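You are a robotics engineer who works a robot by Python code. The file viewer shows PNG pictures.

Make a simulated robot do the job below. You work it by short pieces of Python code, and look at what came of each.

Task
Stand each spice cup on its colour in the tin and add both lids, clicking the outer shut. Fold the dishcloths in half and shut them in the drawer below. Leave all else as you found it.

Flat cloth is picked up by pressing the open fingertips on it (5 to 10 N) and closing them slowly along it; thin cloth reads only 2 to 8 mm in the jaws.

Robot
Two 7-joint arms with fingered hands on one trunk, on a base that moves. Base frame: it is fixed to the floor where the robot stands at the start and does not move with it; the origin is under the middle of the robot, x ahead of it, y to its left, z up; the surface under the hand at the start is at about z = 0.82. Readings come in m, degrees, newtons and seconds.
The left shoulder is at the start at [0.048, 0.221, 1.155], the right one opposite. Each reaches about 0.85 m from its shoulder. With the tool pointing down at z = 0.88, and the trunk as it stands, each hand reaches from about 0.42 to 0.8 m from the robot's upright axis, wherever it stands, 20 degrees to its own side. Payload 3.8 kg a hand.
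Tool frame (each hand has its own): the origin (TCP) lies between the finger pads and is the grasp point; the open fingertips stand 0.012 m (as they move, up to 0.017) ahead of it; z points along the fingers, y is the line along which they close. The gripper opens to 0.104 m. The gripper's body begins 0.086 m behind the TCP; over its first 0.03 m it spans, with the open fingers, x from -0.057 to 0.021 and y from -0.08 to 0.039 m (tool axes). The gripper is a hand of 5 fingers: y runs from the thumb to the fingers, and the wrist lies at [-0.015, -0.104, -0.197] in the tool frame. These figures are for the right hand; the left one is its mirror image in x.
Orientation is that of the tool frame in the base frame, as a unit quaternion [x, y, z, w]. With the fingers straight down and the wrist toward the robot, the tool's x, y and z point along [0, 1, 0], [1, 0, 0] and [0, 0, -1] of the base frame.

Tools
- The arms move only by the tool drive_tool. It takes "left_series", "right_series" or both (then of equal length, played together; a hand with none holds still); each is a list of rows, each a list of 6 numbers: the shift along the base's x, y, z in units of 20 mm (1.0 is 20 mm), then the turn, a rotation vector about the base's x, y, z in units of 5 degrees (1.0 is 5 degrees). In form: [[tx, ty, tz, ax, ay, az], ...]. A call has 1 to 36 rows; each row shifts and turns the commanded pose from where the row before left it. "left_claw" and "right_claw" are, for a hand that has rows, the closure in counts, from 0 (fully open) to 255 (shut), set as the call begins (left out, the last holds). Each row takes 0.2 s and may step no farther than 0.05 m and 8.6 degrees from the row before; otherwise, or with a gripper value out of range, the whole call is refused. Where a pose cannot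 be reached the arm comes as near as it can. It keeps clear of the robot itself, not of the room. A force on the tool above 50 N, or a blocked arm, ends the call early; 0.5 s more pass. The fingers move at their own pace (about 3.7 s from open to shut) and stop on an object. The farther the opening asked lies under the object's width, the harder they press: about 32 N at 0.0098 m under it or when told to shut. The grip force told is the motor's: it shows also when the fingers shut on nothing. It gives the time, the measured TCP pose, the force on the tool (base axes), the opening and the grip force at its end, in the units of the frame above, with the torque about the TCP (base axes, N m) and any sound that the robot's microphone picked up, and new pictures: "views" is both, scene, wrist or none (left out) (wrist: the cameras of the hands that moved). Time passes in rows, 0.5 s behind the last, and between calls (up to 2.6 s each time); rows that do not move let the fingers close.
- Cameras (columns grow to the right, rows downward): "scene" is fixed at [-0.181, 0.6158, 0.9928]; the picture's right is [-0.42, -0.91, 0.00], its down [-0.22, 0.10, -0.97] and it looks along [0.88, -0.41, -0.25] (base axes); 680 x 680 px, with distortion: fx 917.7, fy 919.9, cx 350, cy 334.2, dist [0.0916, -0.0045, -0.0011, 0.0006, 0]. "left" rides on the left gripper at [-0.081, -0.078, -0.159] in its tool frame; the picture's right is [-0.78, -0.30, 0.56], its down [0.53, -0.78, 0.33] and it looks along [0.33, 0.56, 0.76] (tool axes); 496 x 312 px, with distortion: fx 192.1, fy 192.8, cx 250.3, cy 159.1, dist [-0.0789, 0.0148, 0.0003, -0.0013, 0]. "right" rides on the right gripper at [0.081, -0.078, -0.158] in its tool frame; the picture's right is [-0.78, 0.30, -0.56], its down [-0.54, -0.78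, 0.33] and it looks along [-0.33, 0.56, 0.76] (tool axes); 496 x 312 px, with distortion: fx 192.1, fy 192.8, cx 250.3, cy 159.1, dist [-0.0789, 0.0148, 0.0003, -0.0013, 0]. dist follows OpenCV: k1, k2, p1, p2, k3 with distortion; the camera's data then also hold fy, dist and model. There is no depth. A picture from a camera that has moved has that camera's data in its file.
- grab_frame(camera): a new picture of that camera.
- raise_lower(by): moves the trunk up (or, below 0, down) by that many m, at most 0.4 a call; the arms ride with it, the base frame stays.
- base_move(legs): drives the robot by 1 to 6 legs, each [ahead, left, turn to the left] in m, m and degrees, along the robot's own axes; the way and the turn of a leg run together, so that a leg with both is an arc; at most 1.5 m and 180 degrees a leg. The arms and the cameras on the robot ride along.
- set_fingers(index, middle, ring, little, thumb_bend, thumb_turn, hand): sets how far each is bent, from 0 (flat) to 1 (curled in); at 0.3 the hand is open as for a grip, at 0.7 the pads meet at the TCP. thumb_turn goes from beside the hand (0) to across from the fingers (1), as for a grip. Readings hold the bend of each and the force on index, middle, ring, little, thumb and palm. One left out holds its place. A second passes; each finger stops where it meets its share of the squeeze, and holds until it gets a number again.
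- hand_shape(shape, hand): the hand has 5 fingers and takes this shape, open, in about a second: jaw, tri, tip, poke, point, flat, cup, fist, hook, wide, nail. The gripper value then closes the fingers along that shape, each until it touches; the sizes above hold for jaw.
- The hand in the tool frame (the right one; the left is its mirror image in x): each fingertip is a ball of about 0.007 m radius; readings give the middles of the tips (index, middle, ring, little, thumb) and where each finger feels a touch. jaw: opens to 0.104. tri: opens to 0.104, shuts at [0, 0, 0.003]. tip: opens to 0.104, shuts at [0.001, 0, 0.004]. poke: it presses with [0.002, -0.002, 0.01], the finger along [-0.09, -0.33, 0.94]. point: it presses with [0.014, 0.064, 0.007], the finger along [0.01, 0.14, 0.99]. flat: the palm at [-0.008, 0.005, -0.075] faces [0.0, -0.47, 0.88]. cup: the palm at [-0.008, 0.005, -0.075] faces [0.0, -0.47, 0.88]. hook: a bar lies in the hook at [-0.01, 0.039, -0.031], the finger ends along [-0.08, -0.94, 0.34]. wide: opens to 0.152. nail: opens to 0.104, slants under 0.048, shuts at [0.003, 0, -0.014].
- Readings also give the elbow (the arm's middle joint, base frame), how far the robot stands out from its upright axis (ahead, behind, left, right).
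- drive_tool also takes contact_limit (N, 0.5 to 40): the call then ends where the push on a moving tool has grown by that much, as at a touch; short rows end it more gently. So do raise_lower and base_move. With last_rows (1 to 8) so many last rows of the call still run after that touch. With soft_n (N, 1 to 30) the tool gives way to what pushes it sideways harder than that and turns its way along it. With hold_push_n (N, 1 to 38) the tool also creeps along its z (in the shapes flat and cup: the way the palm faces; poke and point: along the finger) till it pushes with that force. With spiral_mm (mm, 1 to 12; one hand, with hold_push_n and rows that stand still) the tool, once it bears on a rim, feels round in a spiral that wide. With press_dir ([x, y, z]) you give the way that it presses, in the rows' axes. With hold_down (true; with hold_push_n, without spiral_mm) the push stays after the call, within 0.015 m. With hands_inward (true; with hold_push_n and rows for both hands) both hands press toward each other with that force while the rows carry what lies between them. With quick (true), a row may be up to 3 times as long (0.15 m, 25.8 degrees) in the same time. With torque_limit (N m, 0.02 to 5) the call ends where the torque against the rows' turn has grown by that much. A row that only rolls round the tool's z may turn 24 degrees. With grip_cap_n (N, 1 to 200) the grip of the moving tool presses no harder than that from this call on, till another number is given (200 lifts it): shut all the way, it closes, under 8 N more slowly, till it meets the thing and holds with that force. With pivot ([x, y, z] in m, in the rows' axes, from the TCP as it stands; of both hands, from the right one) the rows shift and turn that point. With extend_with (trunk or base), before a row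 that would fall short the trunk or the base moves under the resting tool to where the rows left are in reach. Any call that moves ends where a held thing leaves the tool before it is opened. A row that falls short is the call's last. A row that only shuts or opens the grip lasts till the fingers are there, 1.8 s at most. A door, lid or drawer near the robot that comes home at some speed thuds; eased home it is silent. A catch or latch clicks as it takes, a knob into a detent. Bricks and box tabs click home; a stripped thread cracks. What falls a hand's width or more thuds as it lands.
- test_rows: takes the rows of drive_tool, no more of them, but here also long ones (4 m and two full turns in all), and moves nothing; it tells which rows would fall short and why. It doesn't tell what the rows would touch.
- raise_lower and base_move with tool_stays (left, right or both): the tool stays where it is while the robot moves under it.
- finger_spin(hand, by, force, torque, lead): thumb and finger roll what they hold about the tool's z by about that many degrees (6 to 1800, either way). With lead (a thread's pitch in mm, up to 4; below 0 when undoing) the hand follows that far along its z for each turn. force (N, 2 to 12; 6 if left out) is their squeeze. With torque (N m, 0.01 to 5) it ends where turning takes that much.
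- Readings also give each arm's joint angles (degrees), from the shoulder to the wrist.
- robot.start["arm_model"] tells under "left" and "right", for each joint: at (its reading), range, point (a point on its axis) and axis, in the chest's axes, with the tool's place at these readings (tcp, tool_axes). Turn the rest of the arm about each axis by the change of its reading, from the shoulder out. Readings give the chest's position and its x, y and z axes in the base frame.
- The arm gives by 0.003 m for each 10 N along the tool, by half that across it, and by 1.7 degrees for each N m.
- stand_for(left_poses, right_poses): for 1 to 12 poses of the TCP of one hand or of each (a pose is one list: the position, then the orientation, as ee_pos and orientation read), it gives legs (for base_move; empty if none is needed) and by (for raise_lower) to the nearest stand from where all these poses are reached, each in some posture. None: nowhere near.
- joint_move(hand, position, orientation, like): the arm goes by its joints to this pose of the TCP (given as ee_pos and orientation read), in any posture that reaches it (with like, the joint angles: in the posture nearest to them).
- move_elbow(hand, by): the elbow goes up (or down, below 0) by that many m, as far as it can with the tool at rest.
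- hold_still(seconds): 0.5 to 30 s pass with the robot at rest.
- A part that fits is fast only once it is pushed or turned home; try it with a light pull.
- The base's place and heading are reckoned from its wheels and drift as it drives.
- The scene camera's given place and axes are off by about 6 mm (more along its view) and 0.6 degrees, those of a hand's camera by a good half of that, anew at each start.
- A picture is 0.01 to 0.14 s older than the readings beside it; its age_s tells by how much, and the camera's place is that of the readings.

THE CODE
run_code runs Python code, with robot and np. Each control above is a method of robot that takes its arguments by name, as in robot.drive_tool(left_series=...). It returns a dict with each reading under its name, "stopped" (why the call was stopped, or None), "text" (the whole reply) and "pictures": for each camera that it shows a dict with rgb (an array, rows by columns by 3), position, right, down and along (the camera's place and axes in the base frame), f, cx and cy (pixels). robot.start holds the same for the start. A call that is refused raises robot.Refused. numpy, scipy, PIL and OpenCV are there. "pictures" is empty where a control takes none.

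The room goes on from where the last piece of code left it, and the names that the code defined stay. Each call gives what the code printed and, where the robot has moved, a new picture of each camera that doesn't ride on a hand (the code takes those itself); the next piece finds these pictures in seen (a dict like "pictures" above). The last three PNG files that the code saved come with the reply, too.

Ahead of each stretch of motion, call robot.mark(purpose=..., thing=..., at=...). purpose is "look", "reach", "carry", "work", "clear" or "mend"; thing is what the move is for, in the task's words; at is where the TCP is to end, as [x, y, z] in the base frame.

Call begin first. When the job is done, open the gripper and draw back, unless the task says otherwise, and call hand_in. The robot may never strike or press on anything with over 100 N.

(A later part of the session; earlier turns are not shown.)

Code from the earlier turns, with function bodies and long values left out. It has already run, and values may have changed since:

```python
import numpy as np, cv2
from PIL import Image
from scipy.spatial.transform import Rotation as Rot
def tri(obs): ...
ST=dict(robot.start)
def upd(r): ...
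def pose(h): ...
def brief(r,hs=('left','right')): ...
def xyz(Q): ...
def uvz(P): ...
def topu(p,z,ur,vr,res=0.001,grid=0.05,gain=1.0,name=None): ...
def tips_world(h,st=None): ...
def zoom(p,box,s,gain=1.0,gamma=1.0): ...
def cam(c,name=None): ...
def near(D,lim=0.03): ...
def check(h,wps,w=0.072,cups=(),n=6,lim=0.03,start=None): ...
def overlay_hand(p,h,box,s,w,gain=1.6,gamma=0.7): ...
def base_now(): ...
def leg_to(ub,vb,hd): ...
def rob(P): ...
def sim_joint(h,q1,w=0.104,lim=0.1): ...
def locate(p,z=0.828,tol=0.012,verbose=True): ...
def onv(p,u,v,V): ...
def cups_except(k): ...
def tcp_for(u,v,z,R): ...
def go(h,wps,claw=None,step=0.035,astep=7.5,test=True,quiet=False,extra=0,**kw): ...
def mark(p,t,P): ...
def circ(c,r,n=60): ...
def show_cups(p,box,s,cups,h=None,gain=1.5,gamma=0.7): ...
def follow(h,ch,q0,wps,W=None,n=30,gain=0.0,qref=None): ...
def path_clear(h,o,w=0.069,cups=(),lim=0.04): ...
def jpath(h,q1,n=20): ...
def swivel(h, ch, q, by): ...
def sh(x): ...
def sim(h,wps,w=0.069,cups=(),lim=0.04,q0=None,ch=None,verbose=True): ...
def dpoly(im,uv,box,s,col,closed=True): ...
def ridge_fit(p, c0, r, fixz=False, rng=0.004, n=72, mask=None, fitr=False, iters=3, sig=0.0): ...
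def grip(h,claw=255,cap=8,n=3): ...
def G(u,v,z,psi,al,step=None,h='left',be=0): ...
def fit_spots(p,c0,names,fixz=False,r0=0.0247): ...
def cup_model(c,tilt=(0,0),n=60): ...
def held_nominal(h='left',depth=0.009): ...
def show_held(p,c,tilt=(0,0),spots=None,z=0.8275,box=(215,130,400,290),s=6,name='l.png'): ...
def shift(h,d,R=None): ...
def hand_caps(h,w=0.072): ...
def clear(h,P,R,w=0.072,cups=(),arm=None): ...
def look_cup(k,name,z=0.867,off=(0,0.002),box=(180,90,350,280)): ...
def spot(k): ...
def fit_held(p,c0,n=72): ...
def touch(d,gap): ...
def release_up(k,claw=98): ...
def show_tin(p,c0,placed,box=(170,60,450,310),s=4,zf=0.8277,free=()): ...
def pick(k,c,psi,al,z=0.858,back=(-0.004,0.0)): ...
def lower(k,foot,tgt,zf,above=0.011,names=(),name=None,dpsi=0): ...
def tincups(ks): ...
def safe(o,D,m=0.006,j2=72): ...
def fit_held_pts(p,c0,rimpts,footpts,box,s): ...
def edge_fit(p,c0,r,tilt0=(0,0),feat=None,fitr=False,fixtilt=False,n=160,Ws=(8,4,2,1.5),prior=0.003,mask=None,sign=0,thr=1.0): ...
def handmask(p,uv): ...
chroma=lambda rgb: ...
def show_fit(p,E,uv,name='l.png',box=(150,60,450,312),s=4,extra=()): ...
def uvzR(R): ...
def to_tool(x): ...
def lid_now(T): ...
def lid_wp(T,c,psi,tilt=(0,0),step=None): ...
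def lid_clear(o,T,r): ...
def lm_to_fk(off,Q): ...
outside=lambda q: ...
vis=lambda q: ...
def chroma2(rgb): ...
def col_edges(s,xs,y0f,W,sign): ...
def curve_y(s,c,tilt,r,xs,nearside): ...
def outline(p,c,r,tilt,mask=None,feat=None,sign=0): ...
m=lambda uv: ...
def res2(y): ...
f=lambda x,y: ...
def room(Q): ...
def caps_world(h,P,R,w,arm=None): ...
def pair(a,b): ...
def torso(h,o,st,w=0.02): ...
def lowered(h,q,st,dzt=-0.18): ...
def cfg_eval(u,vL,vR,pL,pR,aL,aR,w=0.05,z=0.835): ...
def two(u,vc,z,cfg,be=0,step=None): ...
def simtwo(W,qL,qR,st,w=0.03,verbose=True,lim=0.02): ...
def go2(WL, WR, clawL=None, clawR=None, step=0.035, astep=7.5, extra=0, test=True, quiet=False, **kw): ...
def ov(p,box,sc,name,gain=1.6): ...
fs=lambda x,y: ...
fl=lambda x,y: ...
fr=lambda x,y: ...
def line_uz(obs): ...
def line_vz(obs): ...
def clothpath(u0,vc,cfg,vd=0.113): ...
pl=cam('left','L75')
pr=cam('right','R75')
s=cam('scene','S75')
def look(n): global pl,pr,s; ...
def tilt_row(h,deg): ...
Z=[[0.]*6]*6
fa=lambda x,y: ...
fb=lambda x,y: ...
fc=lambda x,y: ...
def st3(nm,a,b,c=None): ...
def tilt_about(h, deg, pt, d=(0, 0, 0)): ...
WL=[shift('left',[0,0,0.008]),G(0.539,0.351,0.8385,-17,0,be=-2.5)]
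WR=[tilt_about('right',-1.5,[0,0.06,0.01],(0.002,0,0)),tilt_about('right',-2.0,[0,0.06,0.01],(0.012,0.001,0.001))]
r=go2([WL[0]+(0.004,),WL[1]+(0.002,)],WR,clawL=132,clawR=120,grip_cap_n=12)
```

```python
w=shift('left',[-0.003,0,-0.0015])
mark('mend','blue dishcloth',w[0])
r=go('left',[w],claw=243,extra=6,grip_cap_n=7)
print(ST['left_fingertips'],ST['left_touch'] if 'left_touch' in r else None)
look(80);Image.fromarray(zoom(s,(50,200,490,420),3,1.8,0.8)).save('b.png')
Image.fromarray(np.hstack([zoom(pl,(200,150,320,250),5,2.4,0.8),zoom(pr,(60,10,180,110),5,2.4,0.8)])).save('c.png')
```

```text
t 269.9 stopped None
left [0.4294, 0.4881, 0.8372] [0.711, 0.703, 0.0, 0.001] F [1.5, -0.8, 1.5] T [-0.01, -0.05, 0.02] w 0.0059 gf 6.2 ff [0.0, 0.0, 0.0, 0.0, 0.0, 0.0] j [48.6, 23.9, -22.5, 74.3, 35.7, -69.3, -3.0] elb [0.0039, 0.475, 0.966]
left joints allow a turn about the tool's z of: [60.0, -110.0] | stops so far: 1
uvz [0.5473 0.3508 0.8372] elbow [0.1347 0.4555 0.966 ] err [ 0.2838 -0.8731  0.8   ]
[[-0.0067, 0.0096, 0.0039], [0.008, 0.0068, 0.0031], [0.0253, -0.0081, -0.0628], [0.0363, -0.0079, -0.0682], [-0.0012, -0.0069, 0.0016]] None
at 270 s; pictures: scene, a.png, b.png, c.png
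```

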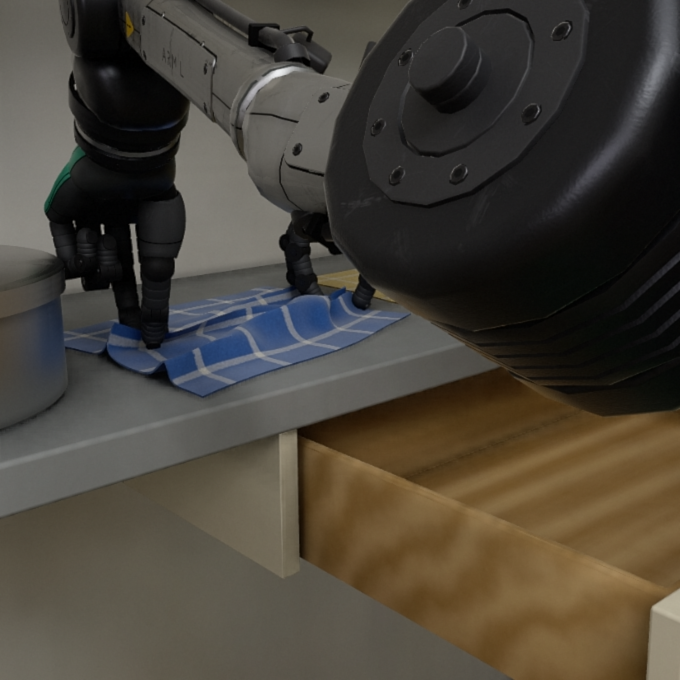

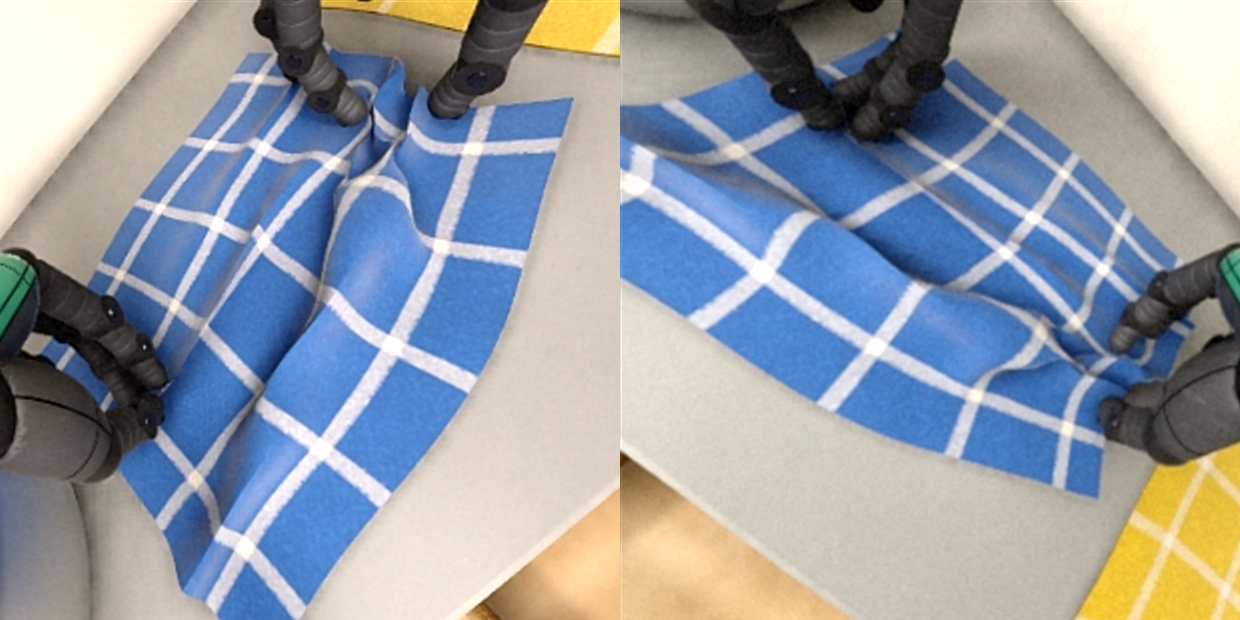

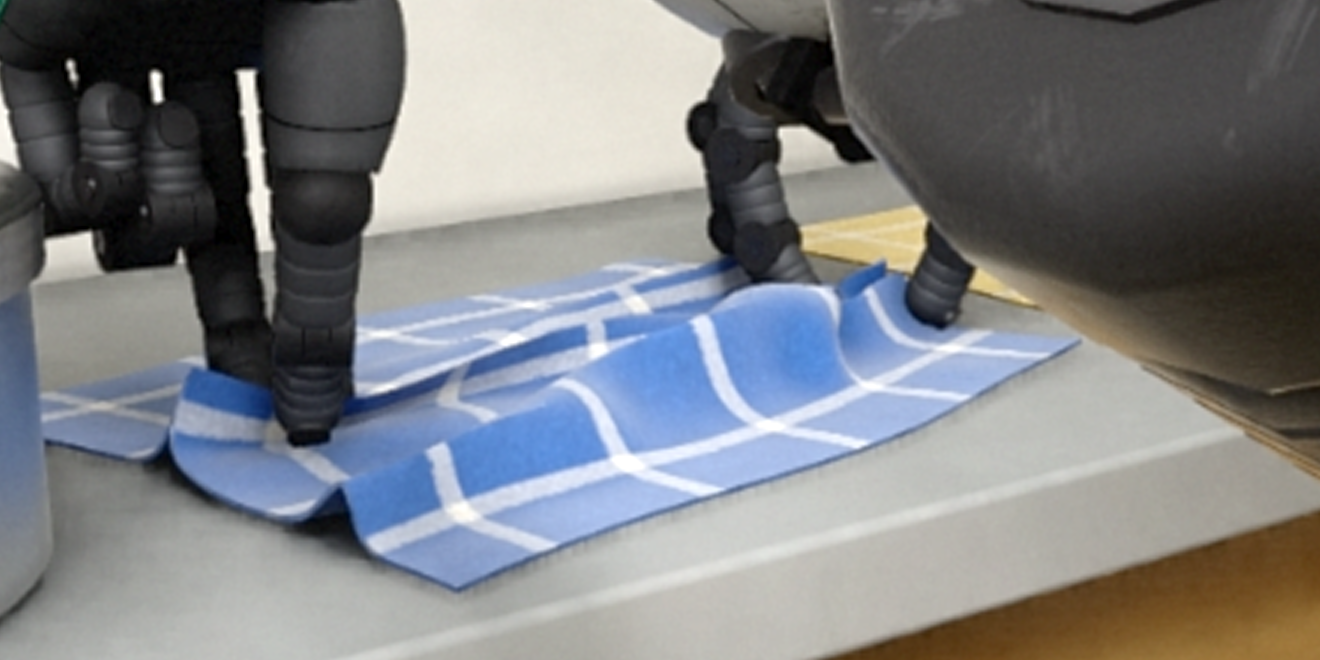

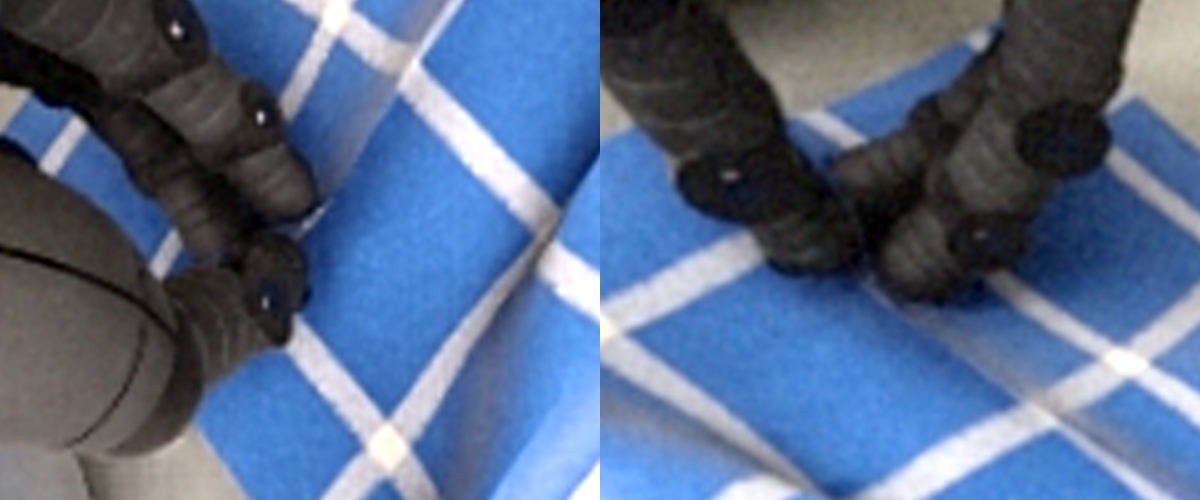

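```python
acc={c:np.mean([cam(c)['rgb'].astype(float) for _ in range(4)],0) for c in('left','right','scene')}
Z_=lambda c,box,sc,g,gm:zoom({'rgb':acc[c]},box,sc,g,gm)
Image.fromarray(np.hstack([Z_('left',(225,170,285,230),10,4,0.6),Z_('right',(85,25,145,85),10,4,0.6)])).save('a.png')
Image.fromarray(Z_('scene',(95,290,215,375),10,2.5,0.6)).save('b.png')
Image.fromarray(np.hstack([Z_('left',(320,10,440,110),5,2.6,0.7),Z_('right',(195,140,315,240),5,2.6,0.7)])).save('c.png')
print(ST['right_fingertips'],ST['right_grip_width'],ST['right_wrist_force'],uvz(tips_world('right'))[[0,1,4]])
```

```text
[[0.0093, 0.0218, 0.0039], [-0.0097, 0.0409, 0.0046], [-0.0253, -0.007, -0.0568], [-0.0375, -0.0074, -0.0634], [-0.0002, -0.0187, 0.0012]] 0.038 [-0.1, 0.3, 2.3] [[0.5715 0.1792 0.8243]
 [0.5947 0.1656 0.8234]
 [0.5347 0.16   0.8275]]
at 270 s; pictures: a.png, b.png, c.png
```

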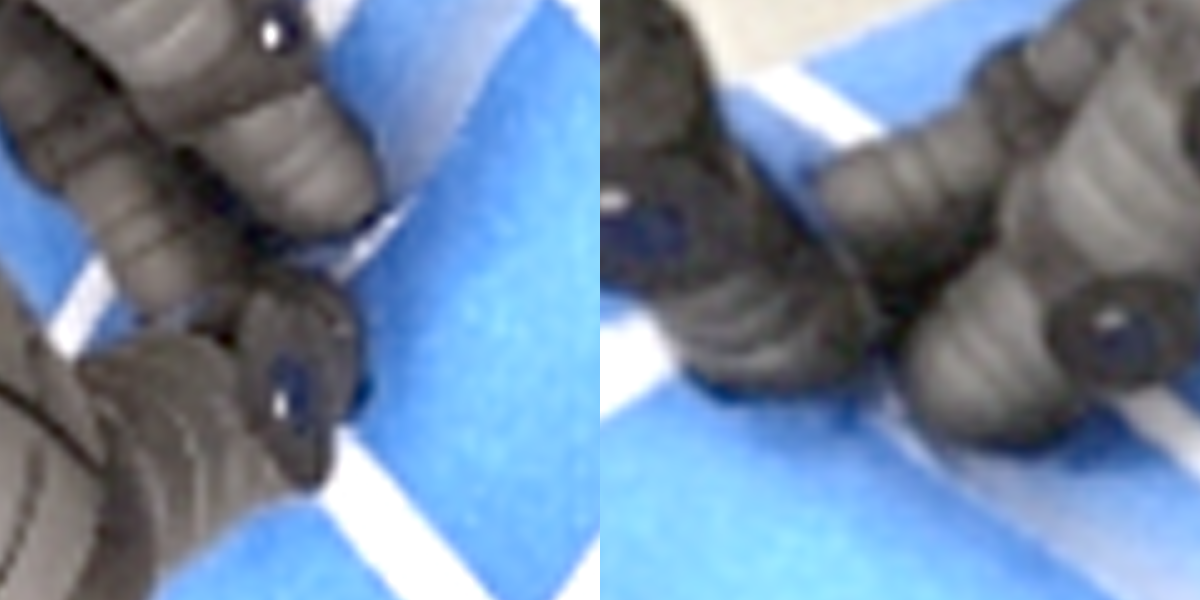

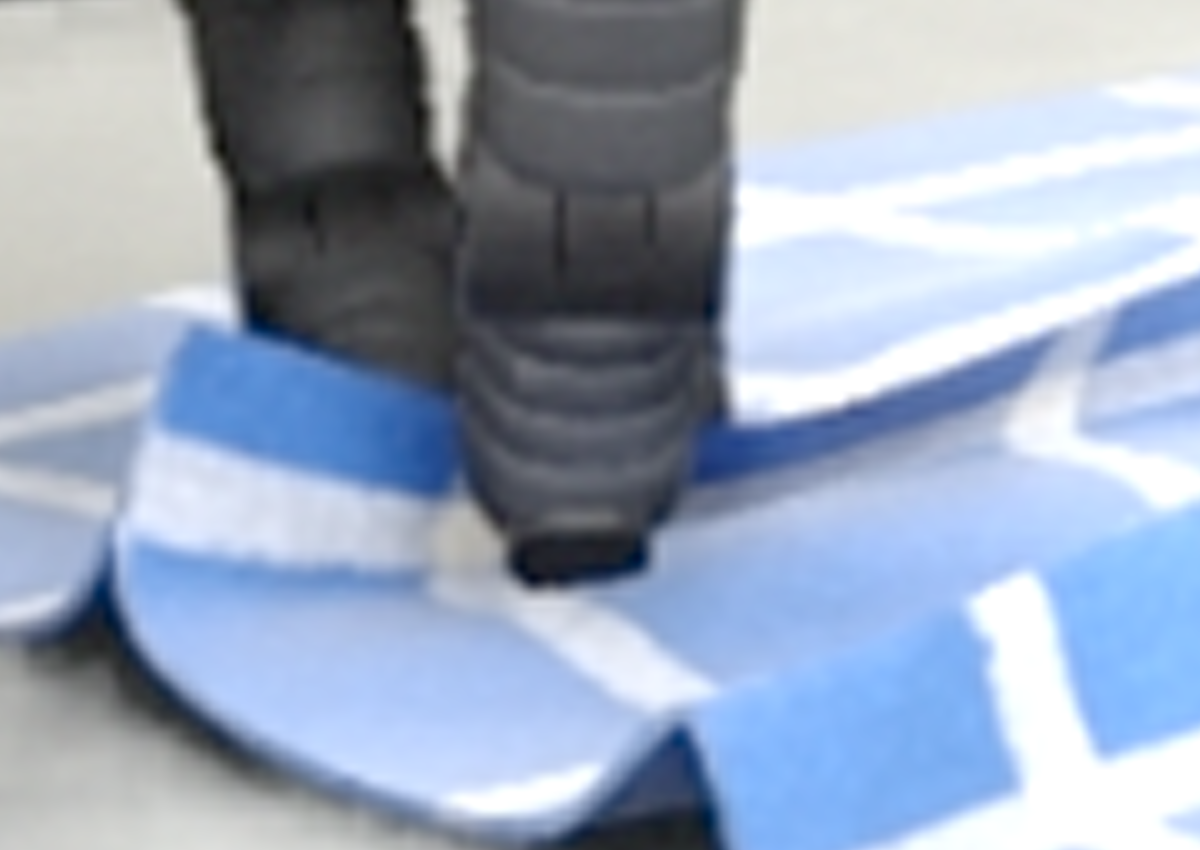

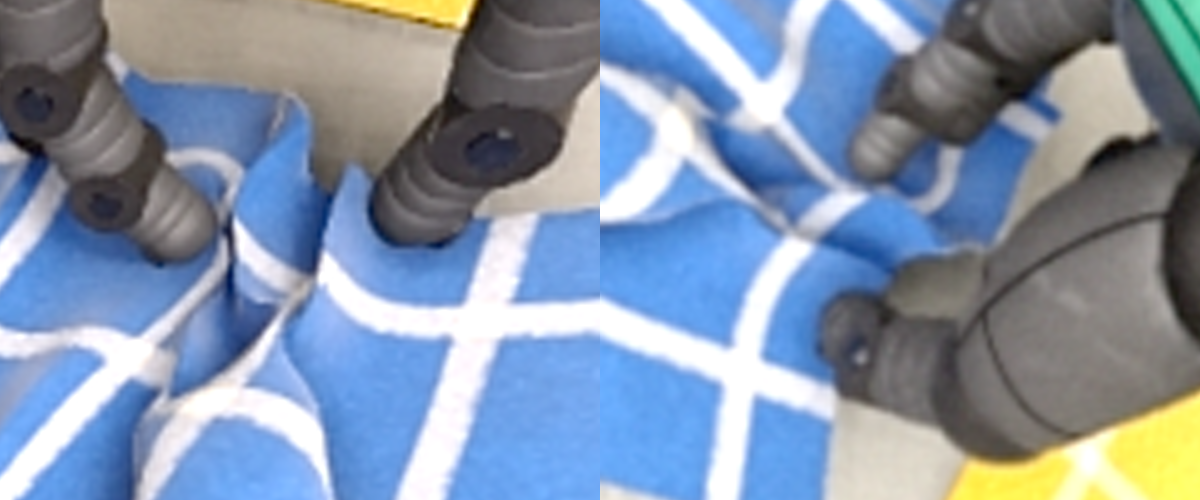

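```python
def tw(h,deg,dy,dz,base=None):
    # lean by deg about the TCP's ball level, shift dy along the horizontal closing line and dz up
    P,R=base if base is not None else pose(h);R1=R*Rot.from_euler('x',-deg,degrees=True);y=R.apply([0,1,0]);y[2]=0;y/=np.linalg.norm(y)
    pt=np.array([0,0,0.011]);return P+R.apply(pt)-R1.apply(pt)+y*dy+np.array([0,0,dz]),R1
WL=[tw('left',-1,-0.002,0.003)+(0.004,),tw('left',-2,-0.016,0.003)+(0.003,)]
WR=[tw('right',2.5,-0.002,-0.001),tw('right',2.5,-0.016,-0.001)]
mark('mend','blue dishcloth',WL[-1][0])
r=go2(WL,WR,clawL=162,clawR=76,extra=1)
print(uvz(tips_world('left'))[[0,1,4]],uvz(tips_world('right'))[[0,1,4]])
look(81);Image.fromarray(zoom(s,(50,200,490,420),3,1.8,0.8)).save('b.png')
Image.fromarray(np.hstack([topu(pl,0.828,(0.40,0.72),(0.10,0.43),res=0.0005,grid=0.05,gain=1.8),topu(pr,0.825,(0.40,0.72),(0.10,0.43),res=0.0005,grid=0.05,gain=1.8)])).save('c.png')
```

```text
t 272.5 stopped None
left [0.4138, 0.4888, 0.8392] [0.711, 0.703, -0.014, -0.012] F [0.2, -0.2, 0.0] T [0.03, 0.01, 0.01] w 0.0371 gf 0.1 ff [0.0, 0.1, 0.0, 0.1, 0.0, 0.1] j [47.7, 25.2, -22.3, 76.9, 36.3, -72.7, -2.2] elb [-0.002, 0.4801, 0.9641]
right [0.4703, 0.3022, 0.8285] [0.496, 0.868, 0.009, 0.006] F [-2.5, -2.3, 4.9] T [-0.02, 0.18, 0.03] w 0.0629 gf 1.2 ff [0.0, 0.0, 0.1, 0.0, 0.0, 0.1] j [60.4, 3.0, -50.1, 63.9, 21.3, -66.2, 30.2] elb [0.1969, -0.0339, 0.9902]
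left joints allow a turn about the tool's z of: [60.0, -110.0] | right joints allow a turn about the tool's z of: [60.0, -60.0] | stops so far: 1
left uvz [0.5325 0.3558 0.8392] elbow [0.1304 0.4621 0.9641] err [ 0.1588  0.4989 -0.9938]
right uvz [0.5354 0.1609 0.8285] elbow [ 0.1799 -0.0869  0.9902] err [-1.4048  0.1345  1.0049]
[[0.5546 0.3413 0.8341]
 [0.5598 0.3573 0.8348]
 [0.5064 0.3632 0.8374]] [[0.5674 0.178  0.8253]
 [0.5728 0.1614 0.825 ]
 [0.4918 0.1493 0.826 ]]
at 273 s; pictures: scene, a.png, b.png, c.png
```

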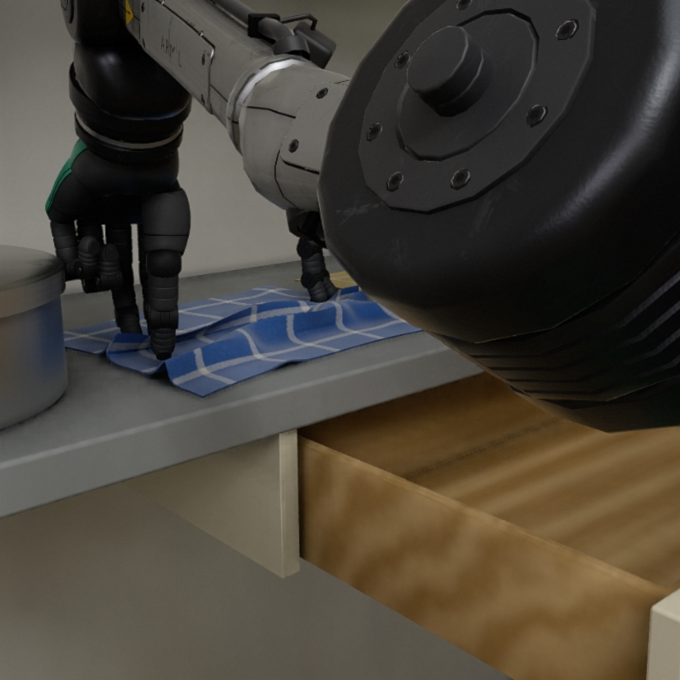

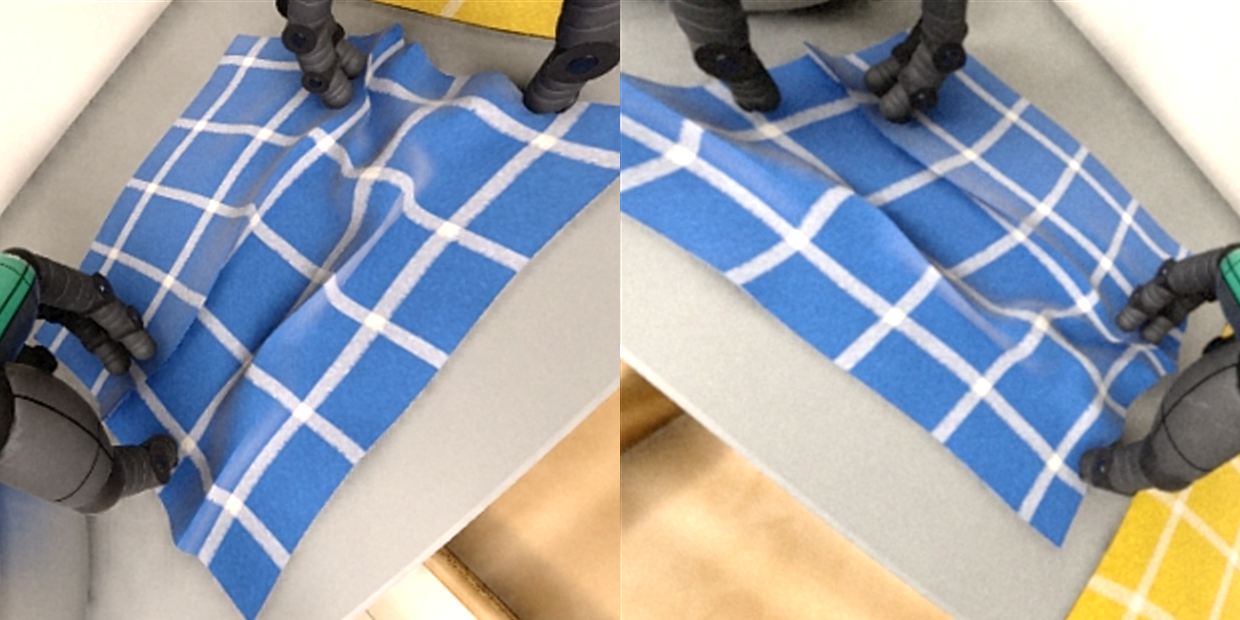

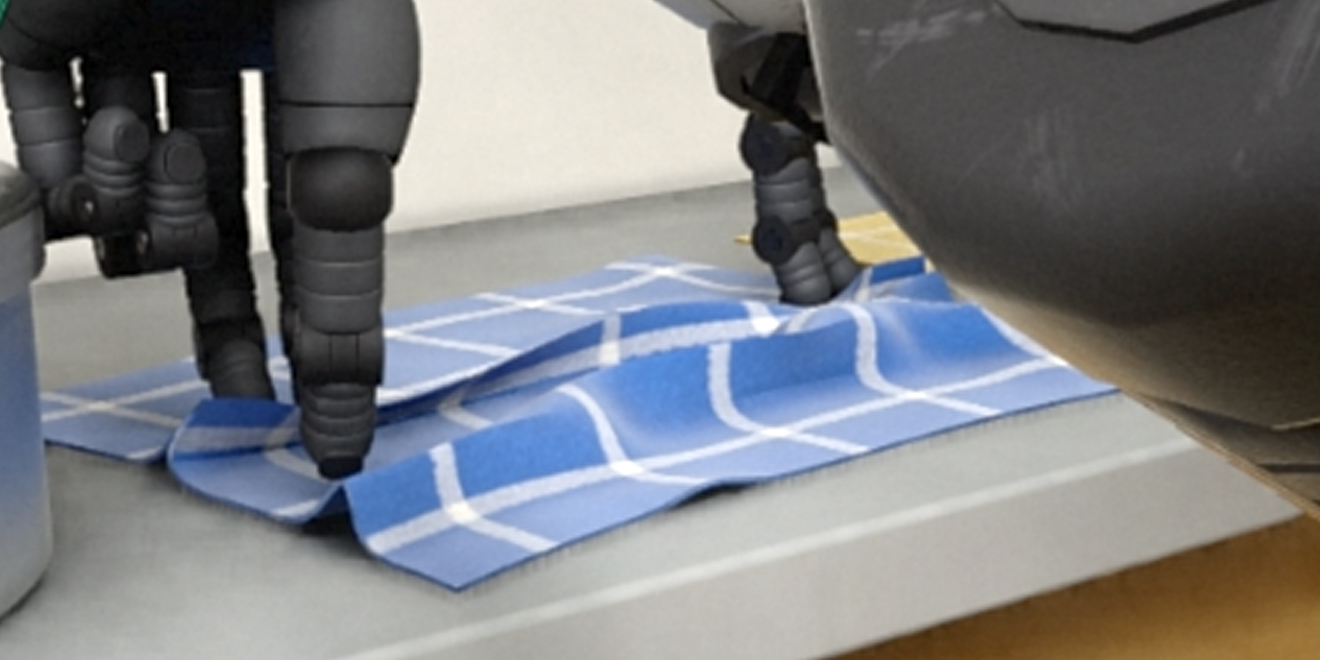

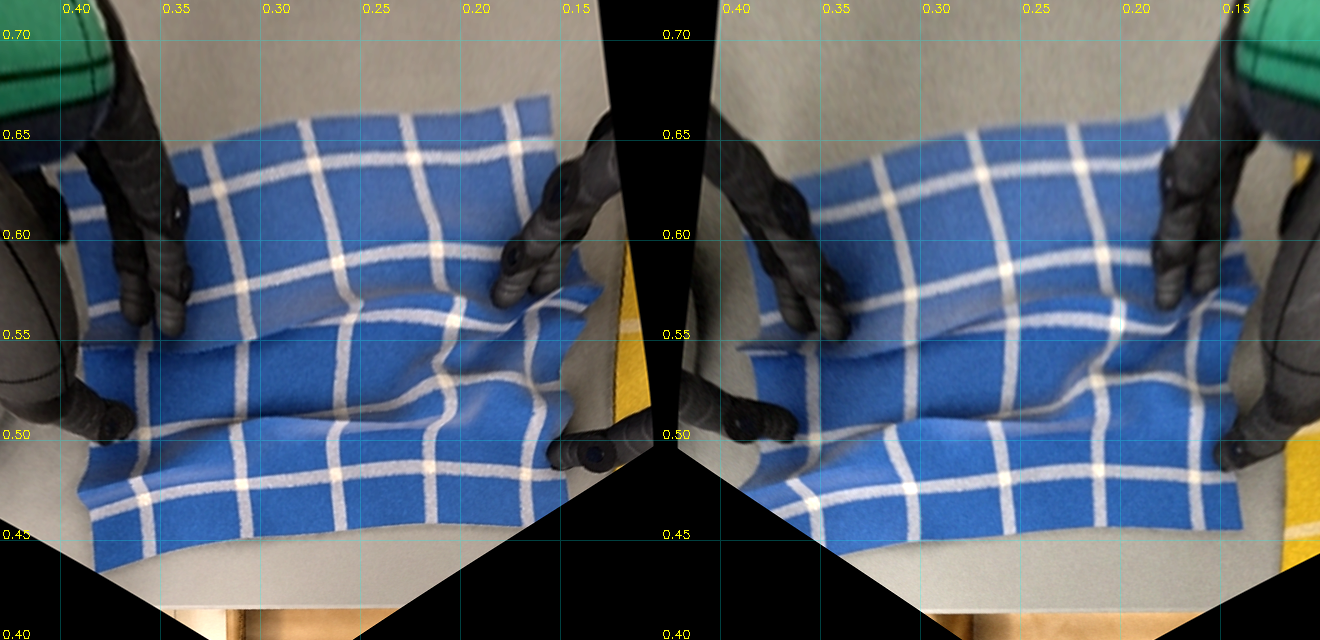

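```python
WL=[tw('left',-0.5,0.0,-0.0035)+(0.004,),tw('left',-0.5,0.015,-0.0035)+(0.005,),tw('left',1,0.014,0.004)+(0.005,)]
WR=[tw('right',-1,0.001,0.006),tw('right',-2.3,0.004,0.014),tw('right',-2.3,0.008,0.015)]
mark('mend','blue dishcloth',WL[-1][0])
r=go2(WL,WR)
print(uvz(tips_world('left'))[[0,1,4]],uvz(tips_world('right'))[[0,1,4]])
def look2(n,vr=(0.10,0.43)):
    look(n);Image.fromarray(zoom(s,(50,200,490,420),3,1.8,0.8)).save('b.png')
    ims=[]
    for p_,h,z in((pl,'left',0.828),(pr,'right',0.825)):
        im=topu(p_,z,(0.40,0.72),vr,res=0.0005,grid=0.05,gain=1.8)
        for t in uvz(tips_world(h))[[0,1,4]]:cv2.circle(im,(int((vr[1]-t[1])/0.0005),int((0.72-t[0])/0.0005)),14,(255,0,0),1)
        ims.append(im)
    Image.fromarray(np.hstack(ims)).save('c.png')
look2(82)
```

```text
t 275.0 stopped None
left [0.4267, 0.4877, 0.8437] [0.711, 0.703, -0.007, -0.006] F [0.1, -0.2, -0.2] T [0.04, -0.01, 0.01] w 0.0377 gf 0.0 ff [0.0, 0.0, 0.0, 0.0, 0.0, 0.0] j [49.4, 24.0, -22.5, 74.6, 35.9, -71.5, -2.7] elb [0.0059, 0.4761, 0.968]
right [0.4788, 0.3066, 0.8415] [0.497, 0.868, -0.005, -0.003] F [-0.6, -0.6, -0.6] T [0.09, -0.12, 0.0] w 0.0707 gf 0.0 ff [0.0, 0.1, 0.0, 0.1, 0.1, 0.0] j [63.6, 0.8, -49.1, 59.3, 23.3, -67.5, 28.1] elb [0.203, -0.0211, 1.0051]
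left joints allow a turn about the tool's z of: [60.0, -110.0] | right joints allow a turn about the tool's z of: [50.0, -50.0] | stops so far: 1
left uvz [0.5446 0.3512 0.8437] elbow [0.1369 0.456  0.968 ] err [-1.132  -0.6564  0.4946]
right uvz [0.5448 0.1627 0.8415] elbow [ 0.1893 -0.0762  1.0051] err [ 1.2113 -0.2285 -2.0007]
[[0.567  0.3356 0.8391]
 [0.5718 0.3513 0.8392]
 [0.5186 0.3586 0.8414]] [[0.5847 0.1825 0.8372]
 [0.5885 0.1646 0.8373]
 [0.5012 0.1519 0.8392]]
at 275 s; pictures: scene, a.png, b.png, c.png
```

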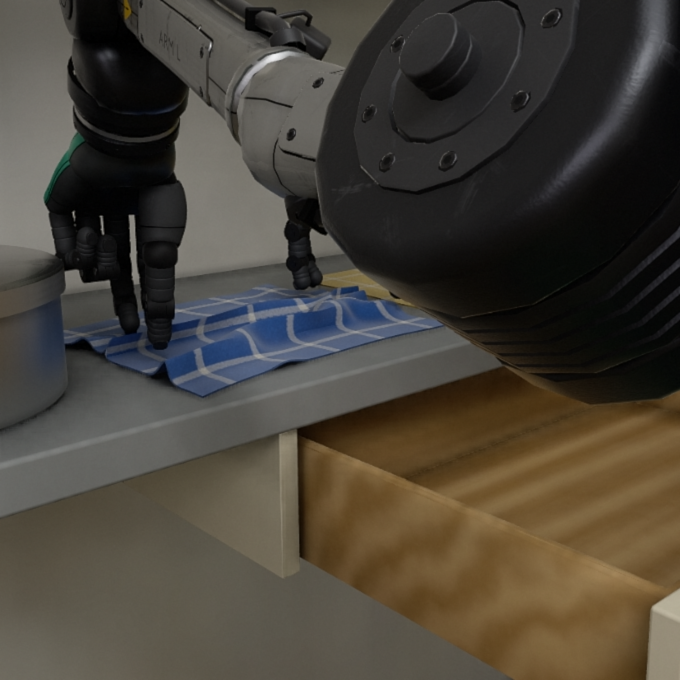

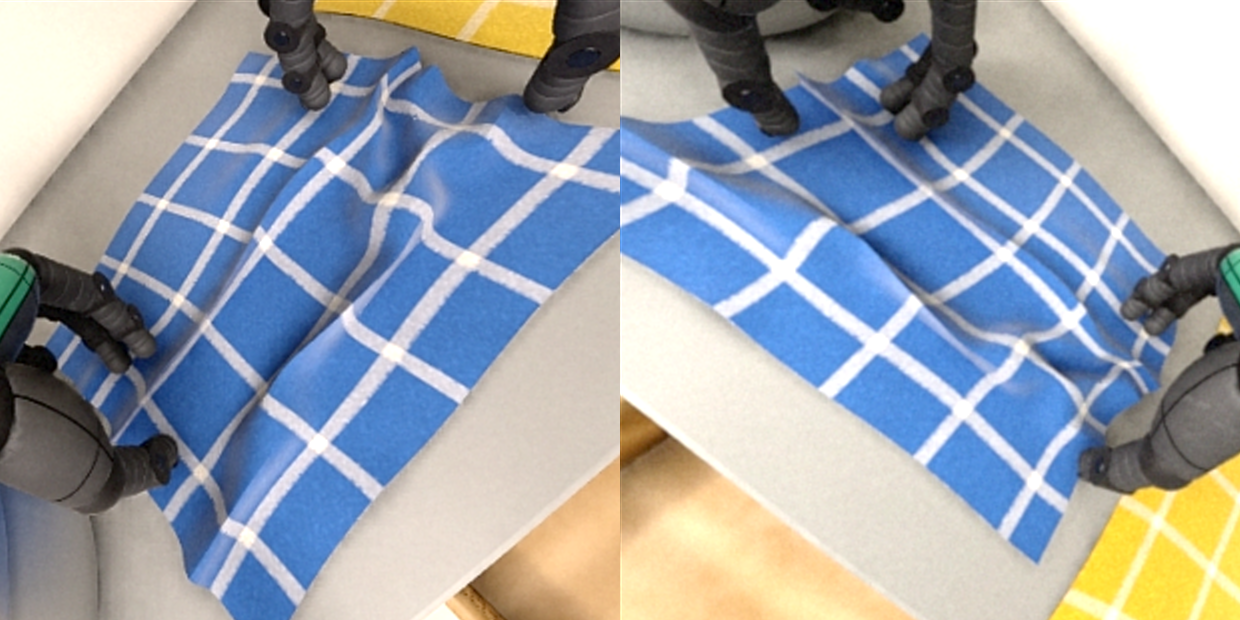

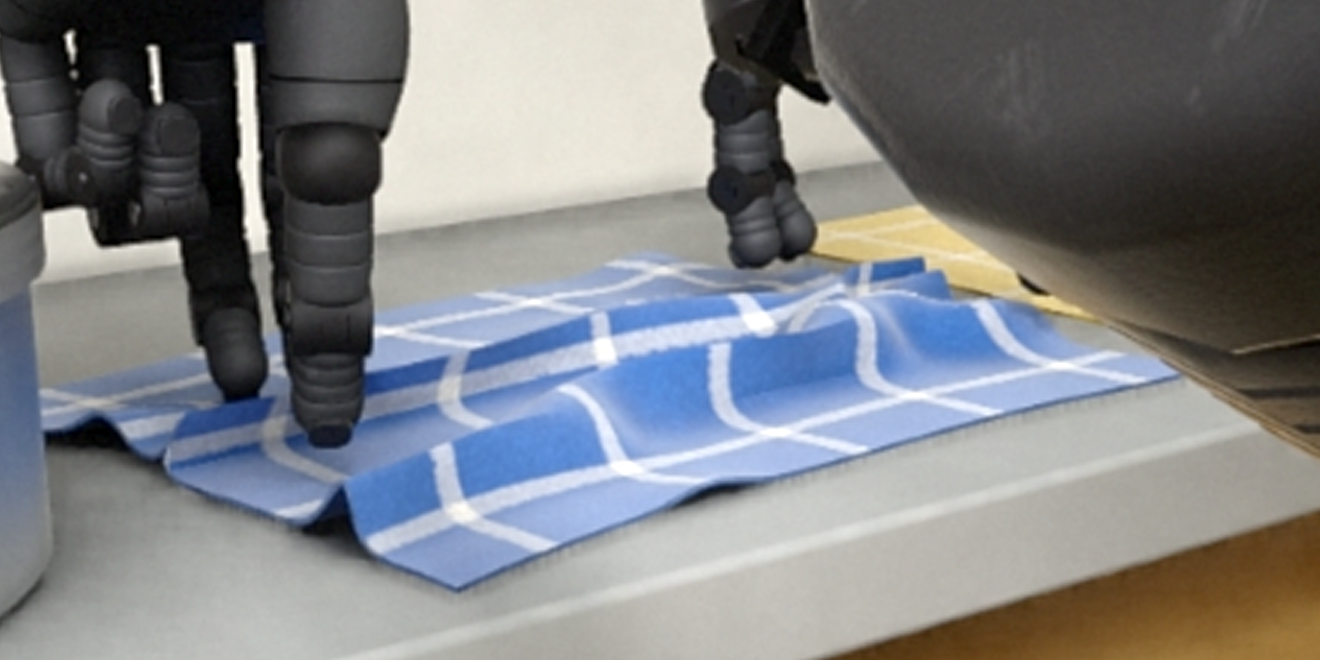

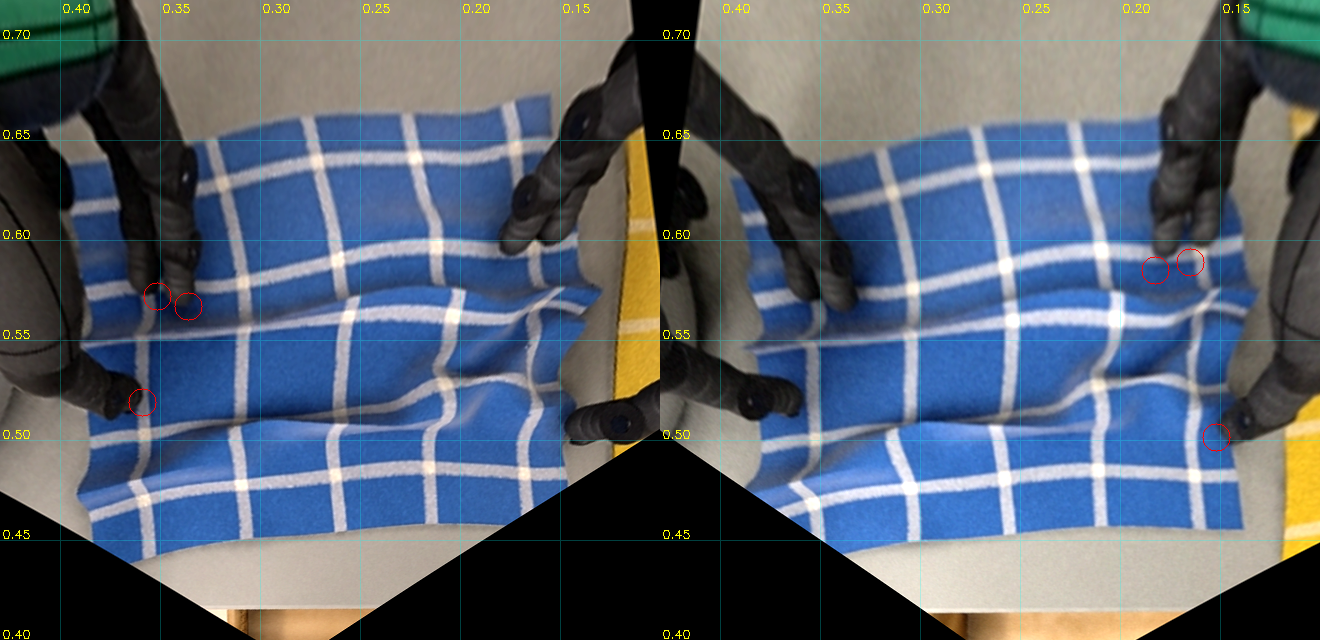

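```python
WL=[G(0.540,0.352,0.839,-17,0),G(0.540,0.352,0.836,-17,0)];WR=[G(0.555,0.164,0.840,14,0,h='right',be=-0.5),G(0.555,0.164,0.831,14,0,h='right',be=-0.5)]
mark('reach','blue dishcloth',WL[-1][0])
r=go2([WL[0]+(0.0016,),WL[1]+(0.005,)],WR,clawL=171,clawR=186,quiet=True);print(r['stopped'],r['left_grip_width'],r['right_grip_width'])
Z=[[0.]*6]*4
r=upd(robot.drive_tool(left_series=Z,right_series=Z,hold_push_n=5));brief(r)
print(uvz(tips_world('left'))[[0,1,4]],uvz(tips_world('right'))[[0,1,4]])
look2(83)
```

```text
None 0.0343 0.0292
t 278.4 stopped None
left [0.4226, 0.4875, 0.8353] [0.714, 0.7, 0.002, 0.003] F [0.8, 0.0, 4.8] T [0.0, -0.1, 0.02] w 0.0346 gf 0.0 ff [0.0, 0.0, 0.1, 0.0, 0.0, 0.0] j [47.0, 24.7, -21.9, 76.2, 36.2, -69.3, -3.2] elb [-0.003, 0.4771, 0.961]
right [0.4879, 0.3108, 0.8282] [0.5, 0.866, -0.004, -0.002] F [-0.2, -0.5, 3.6] T [0.02, -0.07, 0.0] w 0.0298 gf 0.0 ff [0.0, 0.0, 0.1, 0.0, 0.0, 0.0] j [64.6, -1.5, -49.0, 53.0, 22.9, -63.8, 27.2] elb [0.2009, -0.009, 1.0099]
left joints allow a turn about the tool's z of: [60.0, -110.0] | right joints allow a turn about the tool's z of: [40.0, -50.0] | stops so far: 1
[[0.5608 0.3364 0.8319]
 [0.5663 0.354  0.8317]
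 [0.516  0.3594 0.8317]] [[0.5728 0.1784 0.824 ]
 [0.5771 0.1611 0.8239]
 [0.5337 0.1589 0.8271]]
at 278 s; pictures: scene, a.png, b.png, c.png
```

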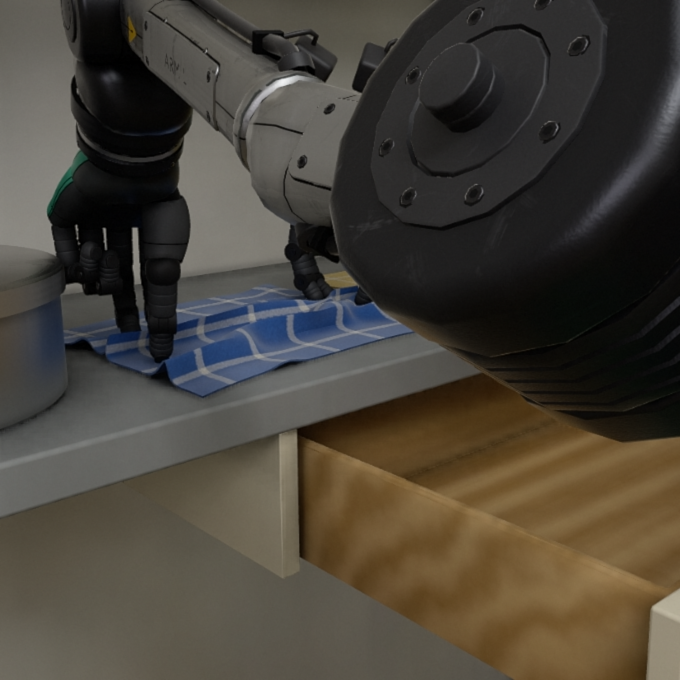

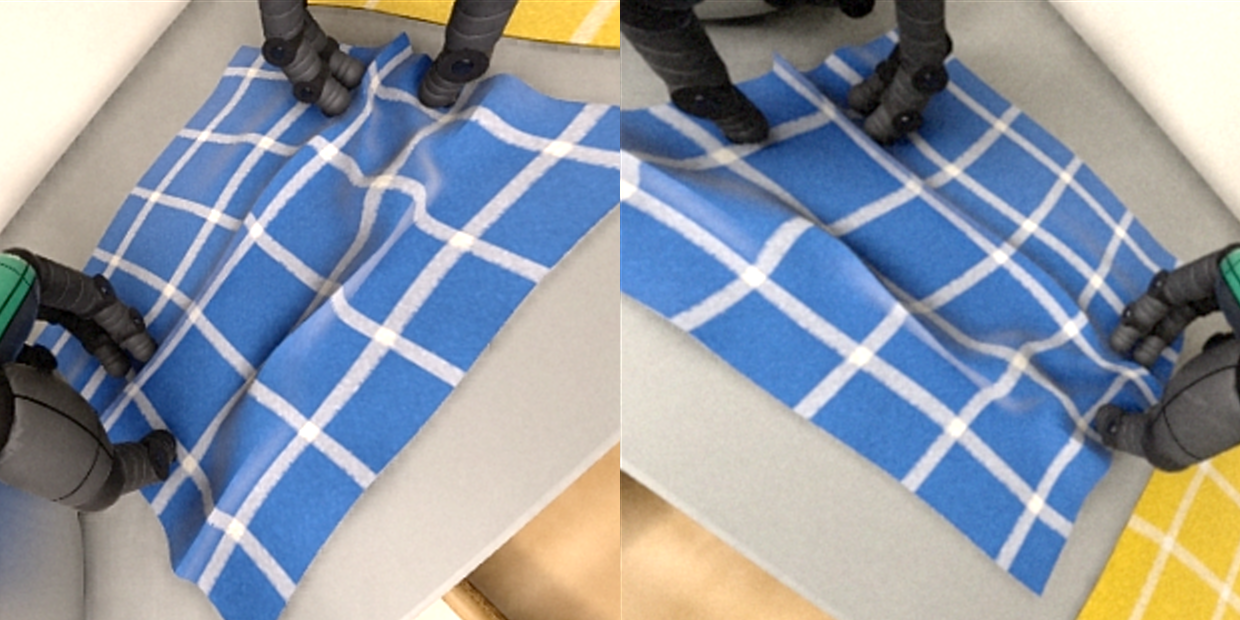

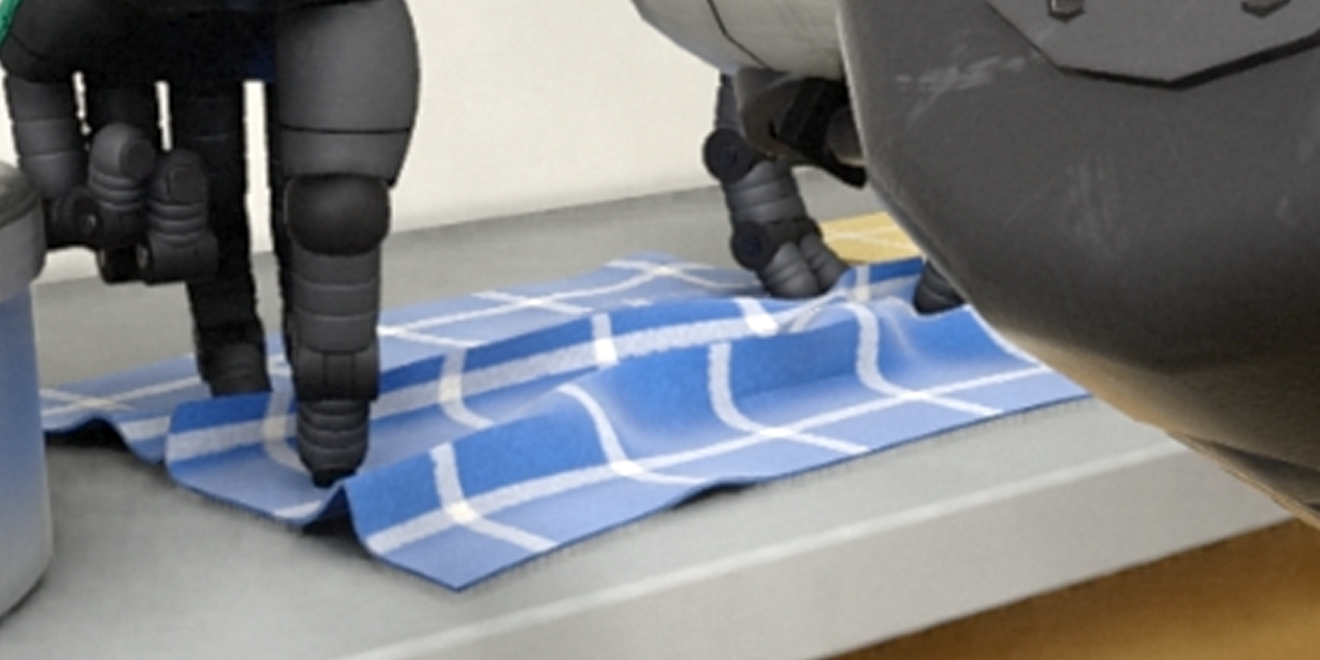

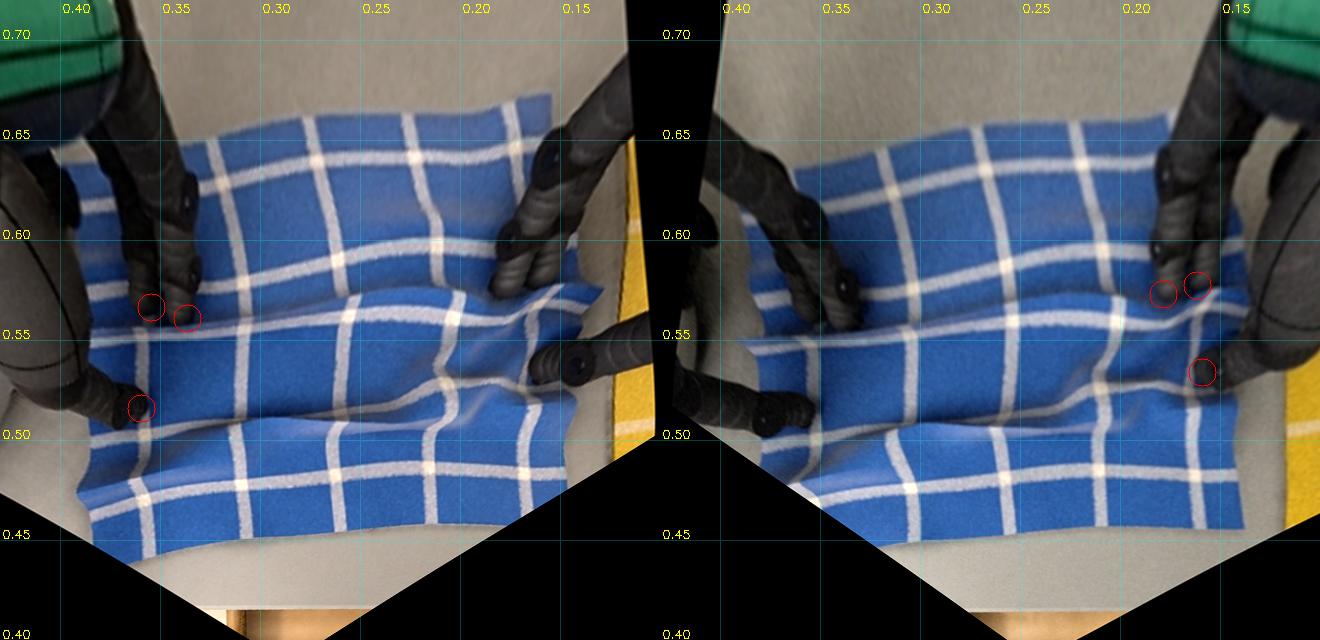

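```python
mark('work','blue dishcloth',pose('left')[0])
WL=[tw('left',0.7,0.001,0)+(0.004,),tw('left',0.7,0.007,0)+(0.002,)];WR=[tw('right',0,0,0),tw('right',0,0.001,0)]
r=go2(WL,WR,clawL=245,clawR=245,extra=4,hold_push_n=5,grip_cap_n=7.5)
print(ST['left_fingertips'],ST['right_fingertips'])
look(84);Image.fromarray(zoom(s,(50,200,490,420),3,1.8,0.8)).save('b.png')
Image.fromarray(np.hstack([zoom(pl,(320,5,440,105),5,2.8,0.7),zoom(pr,(60,10,180,110),5,2.8,0.7)])).save('c.png')
```

```text
t 280.5 stopped None
left [0.4288, 0.4865, 0.8352] [0.714, 0.7, 0.005, 0.006] F [0.5, -1.7, 5.4] T [-0.01, -0.05, 0.03] w 0.0093 gf 7.6 ff [0.0, 0.0, 0.0, 0.1, 0.1, 0.1] j [47.9, 23.9, -22.2, 74.5, 36.0, -68.3, -3.7] elb [0.0022, 0.4751, 0.9631]
right [0.4883, 0.3108, 0.8278] [0.5, 0.866, -0.005, -0.003] F [-2.4, -0.8, 5.0] T [0.0, -0.05, -0.01] w 0.0086 gf 8.0 ff [0.0, 0.1, 0.0, 0.0, 0.1, 0.1] j [64.8, -1.7, -48.9, 52.4, 23.0, -63.6, 27.0] elb [0.201, -0.0082, 1.0111]
left joints allow a turn about the tool's z of: [60.0, -110.0] | right joints allow a turn about the tool's z of: [40.0, -40.0] | stops so far: 1
left uvz [0.5463 0.3495 0.8352] elbow [0.1331 0.4561 0.9631] err [-0.8767 -0.6475 -0.0982]
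right uvz [0.5551 0.1642 0.8278] elbow [ 0.191  -0.0633  1.0111] err [-0.5858 -0.3521 -0.4   ]
[[-0.0081, 0.0082, 0.003], [0.0092, 0.0081, 0.0017], [0.0243, -0.0052, -0.0656], [0.0373, -0.0063, -0.0698], [-0.0007, -0.0088, 0.0024]] [[0.0092, 0.0083, 0.0032], [-0.0083, 0.0089, 0.0036], [-0.0244, -0.0055, -0.0662], [-0.0369, -0.0059, -0.0697], [0.0014, -0.0104, 0.0014]]
at 281 s; pictures: scene, a.png, b.png, c.png
```

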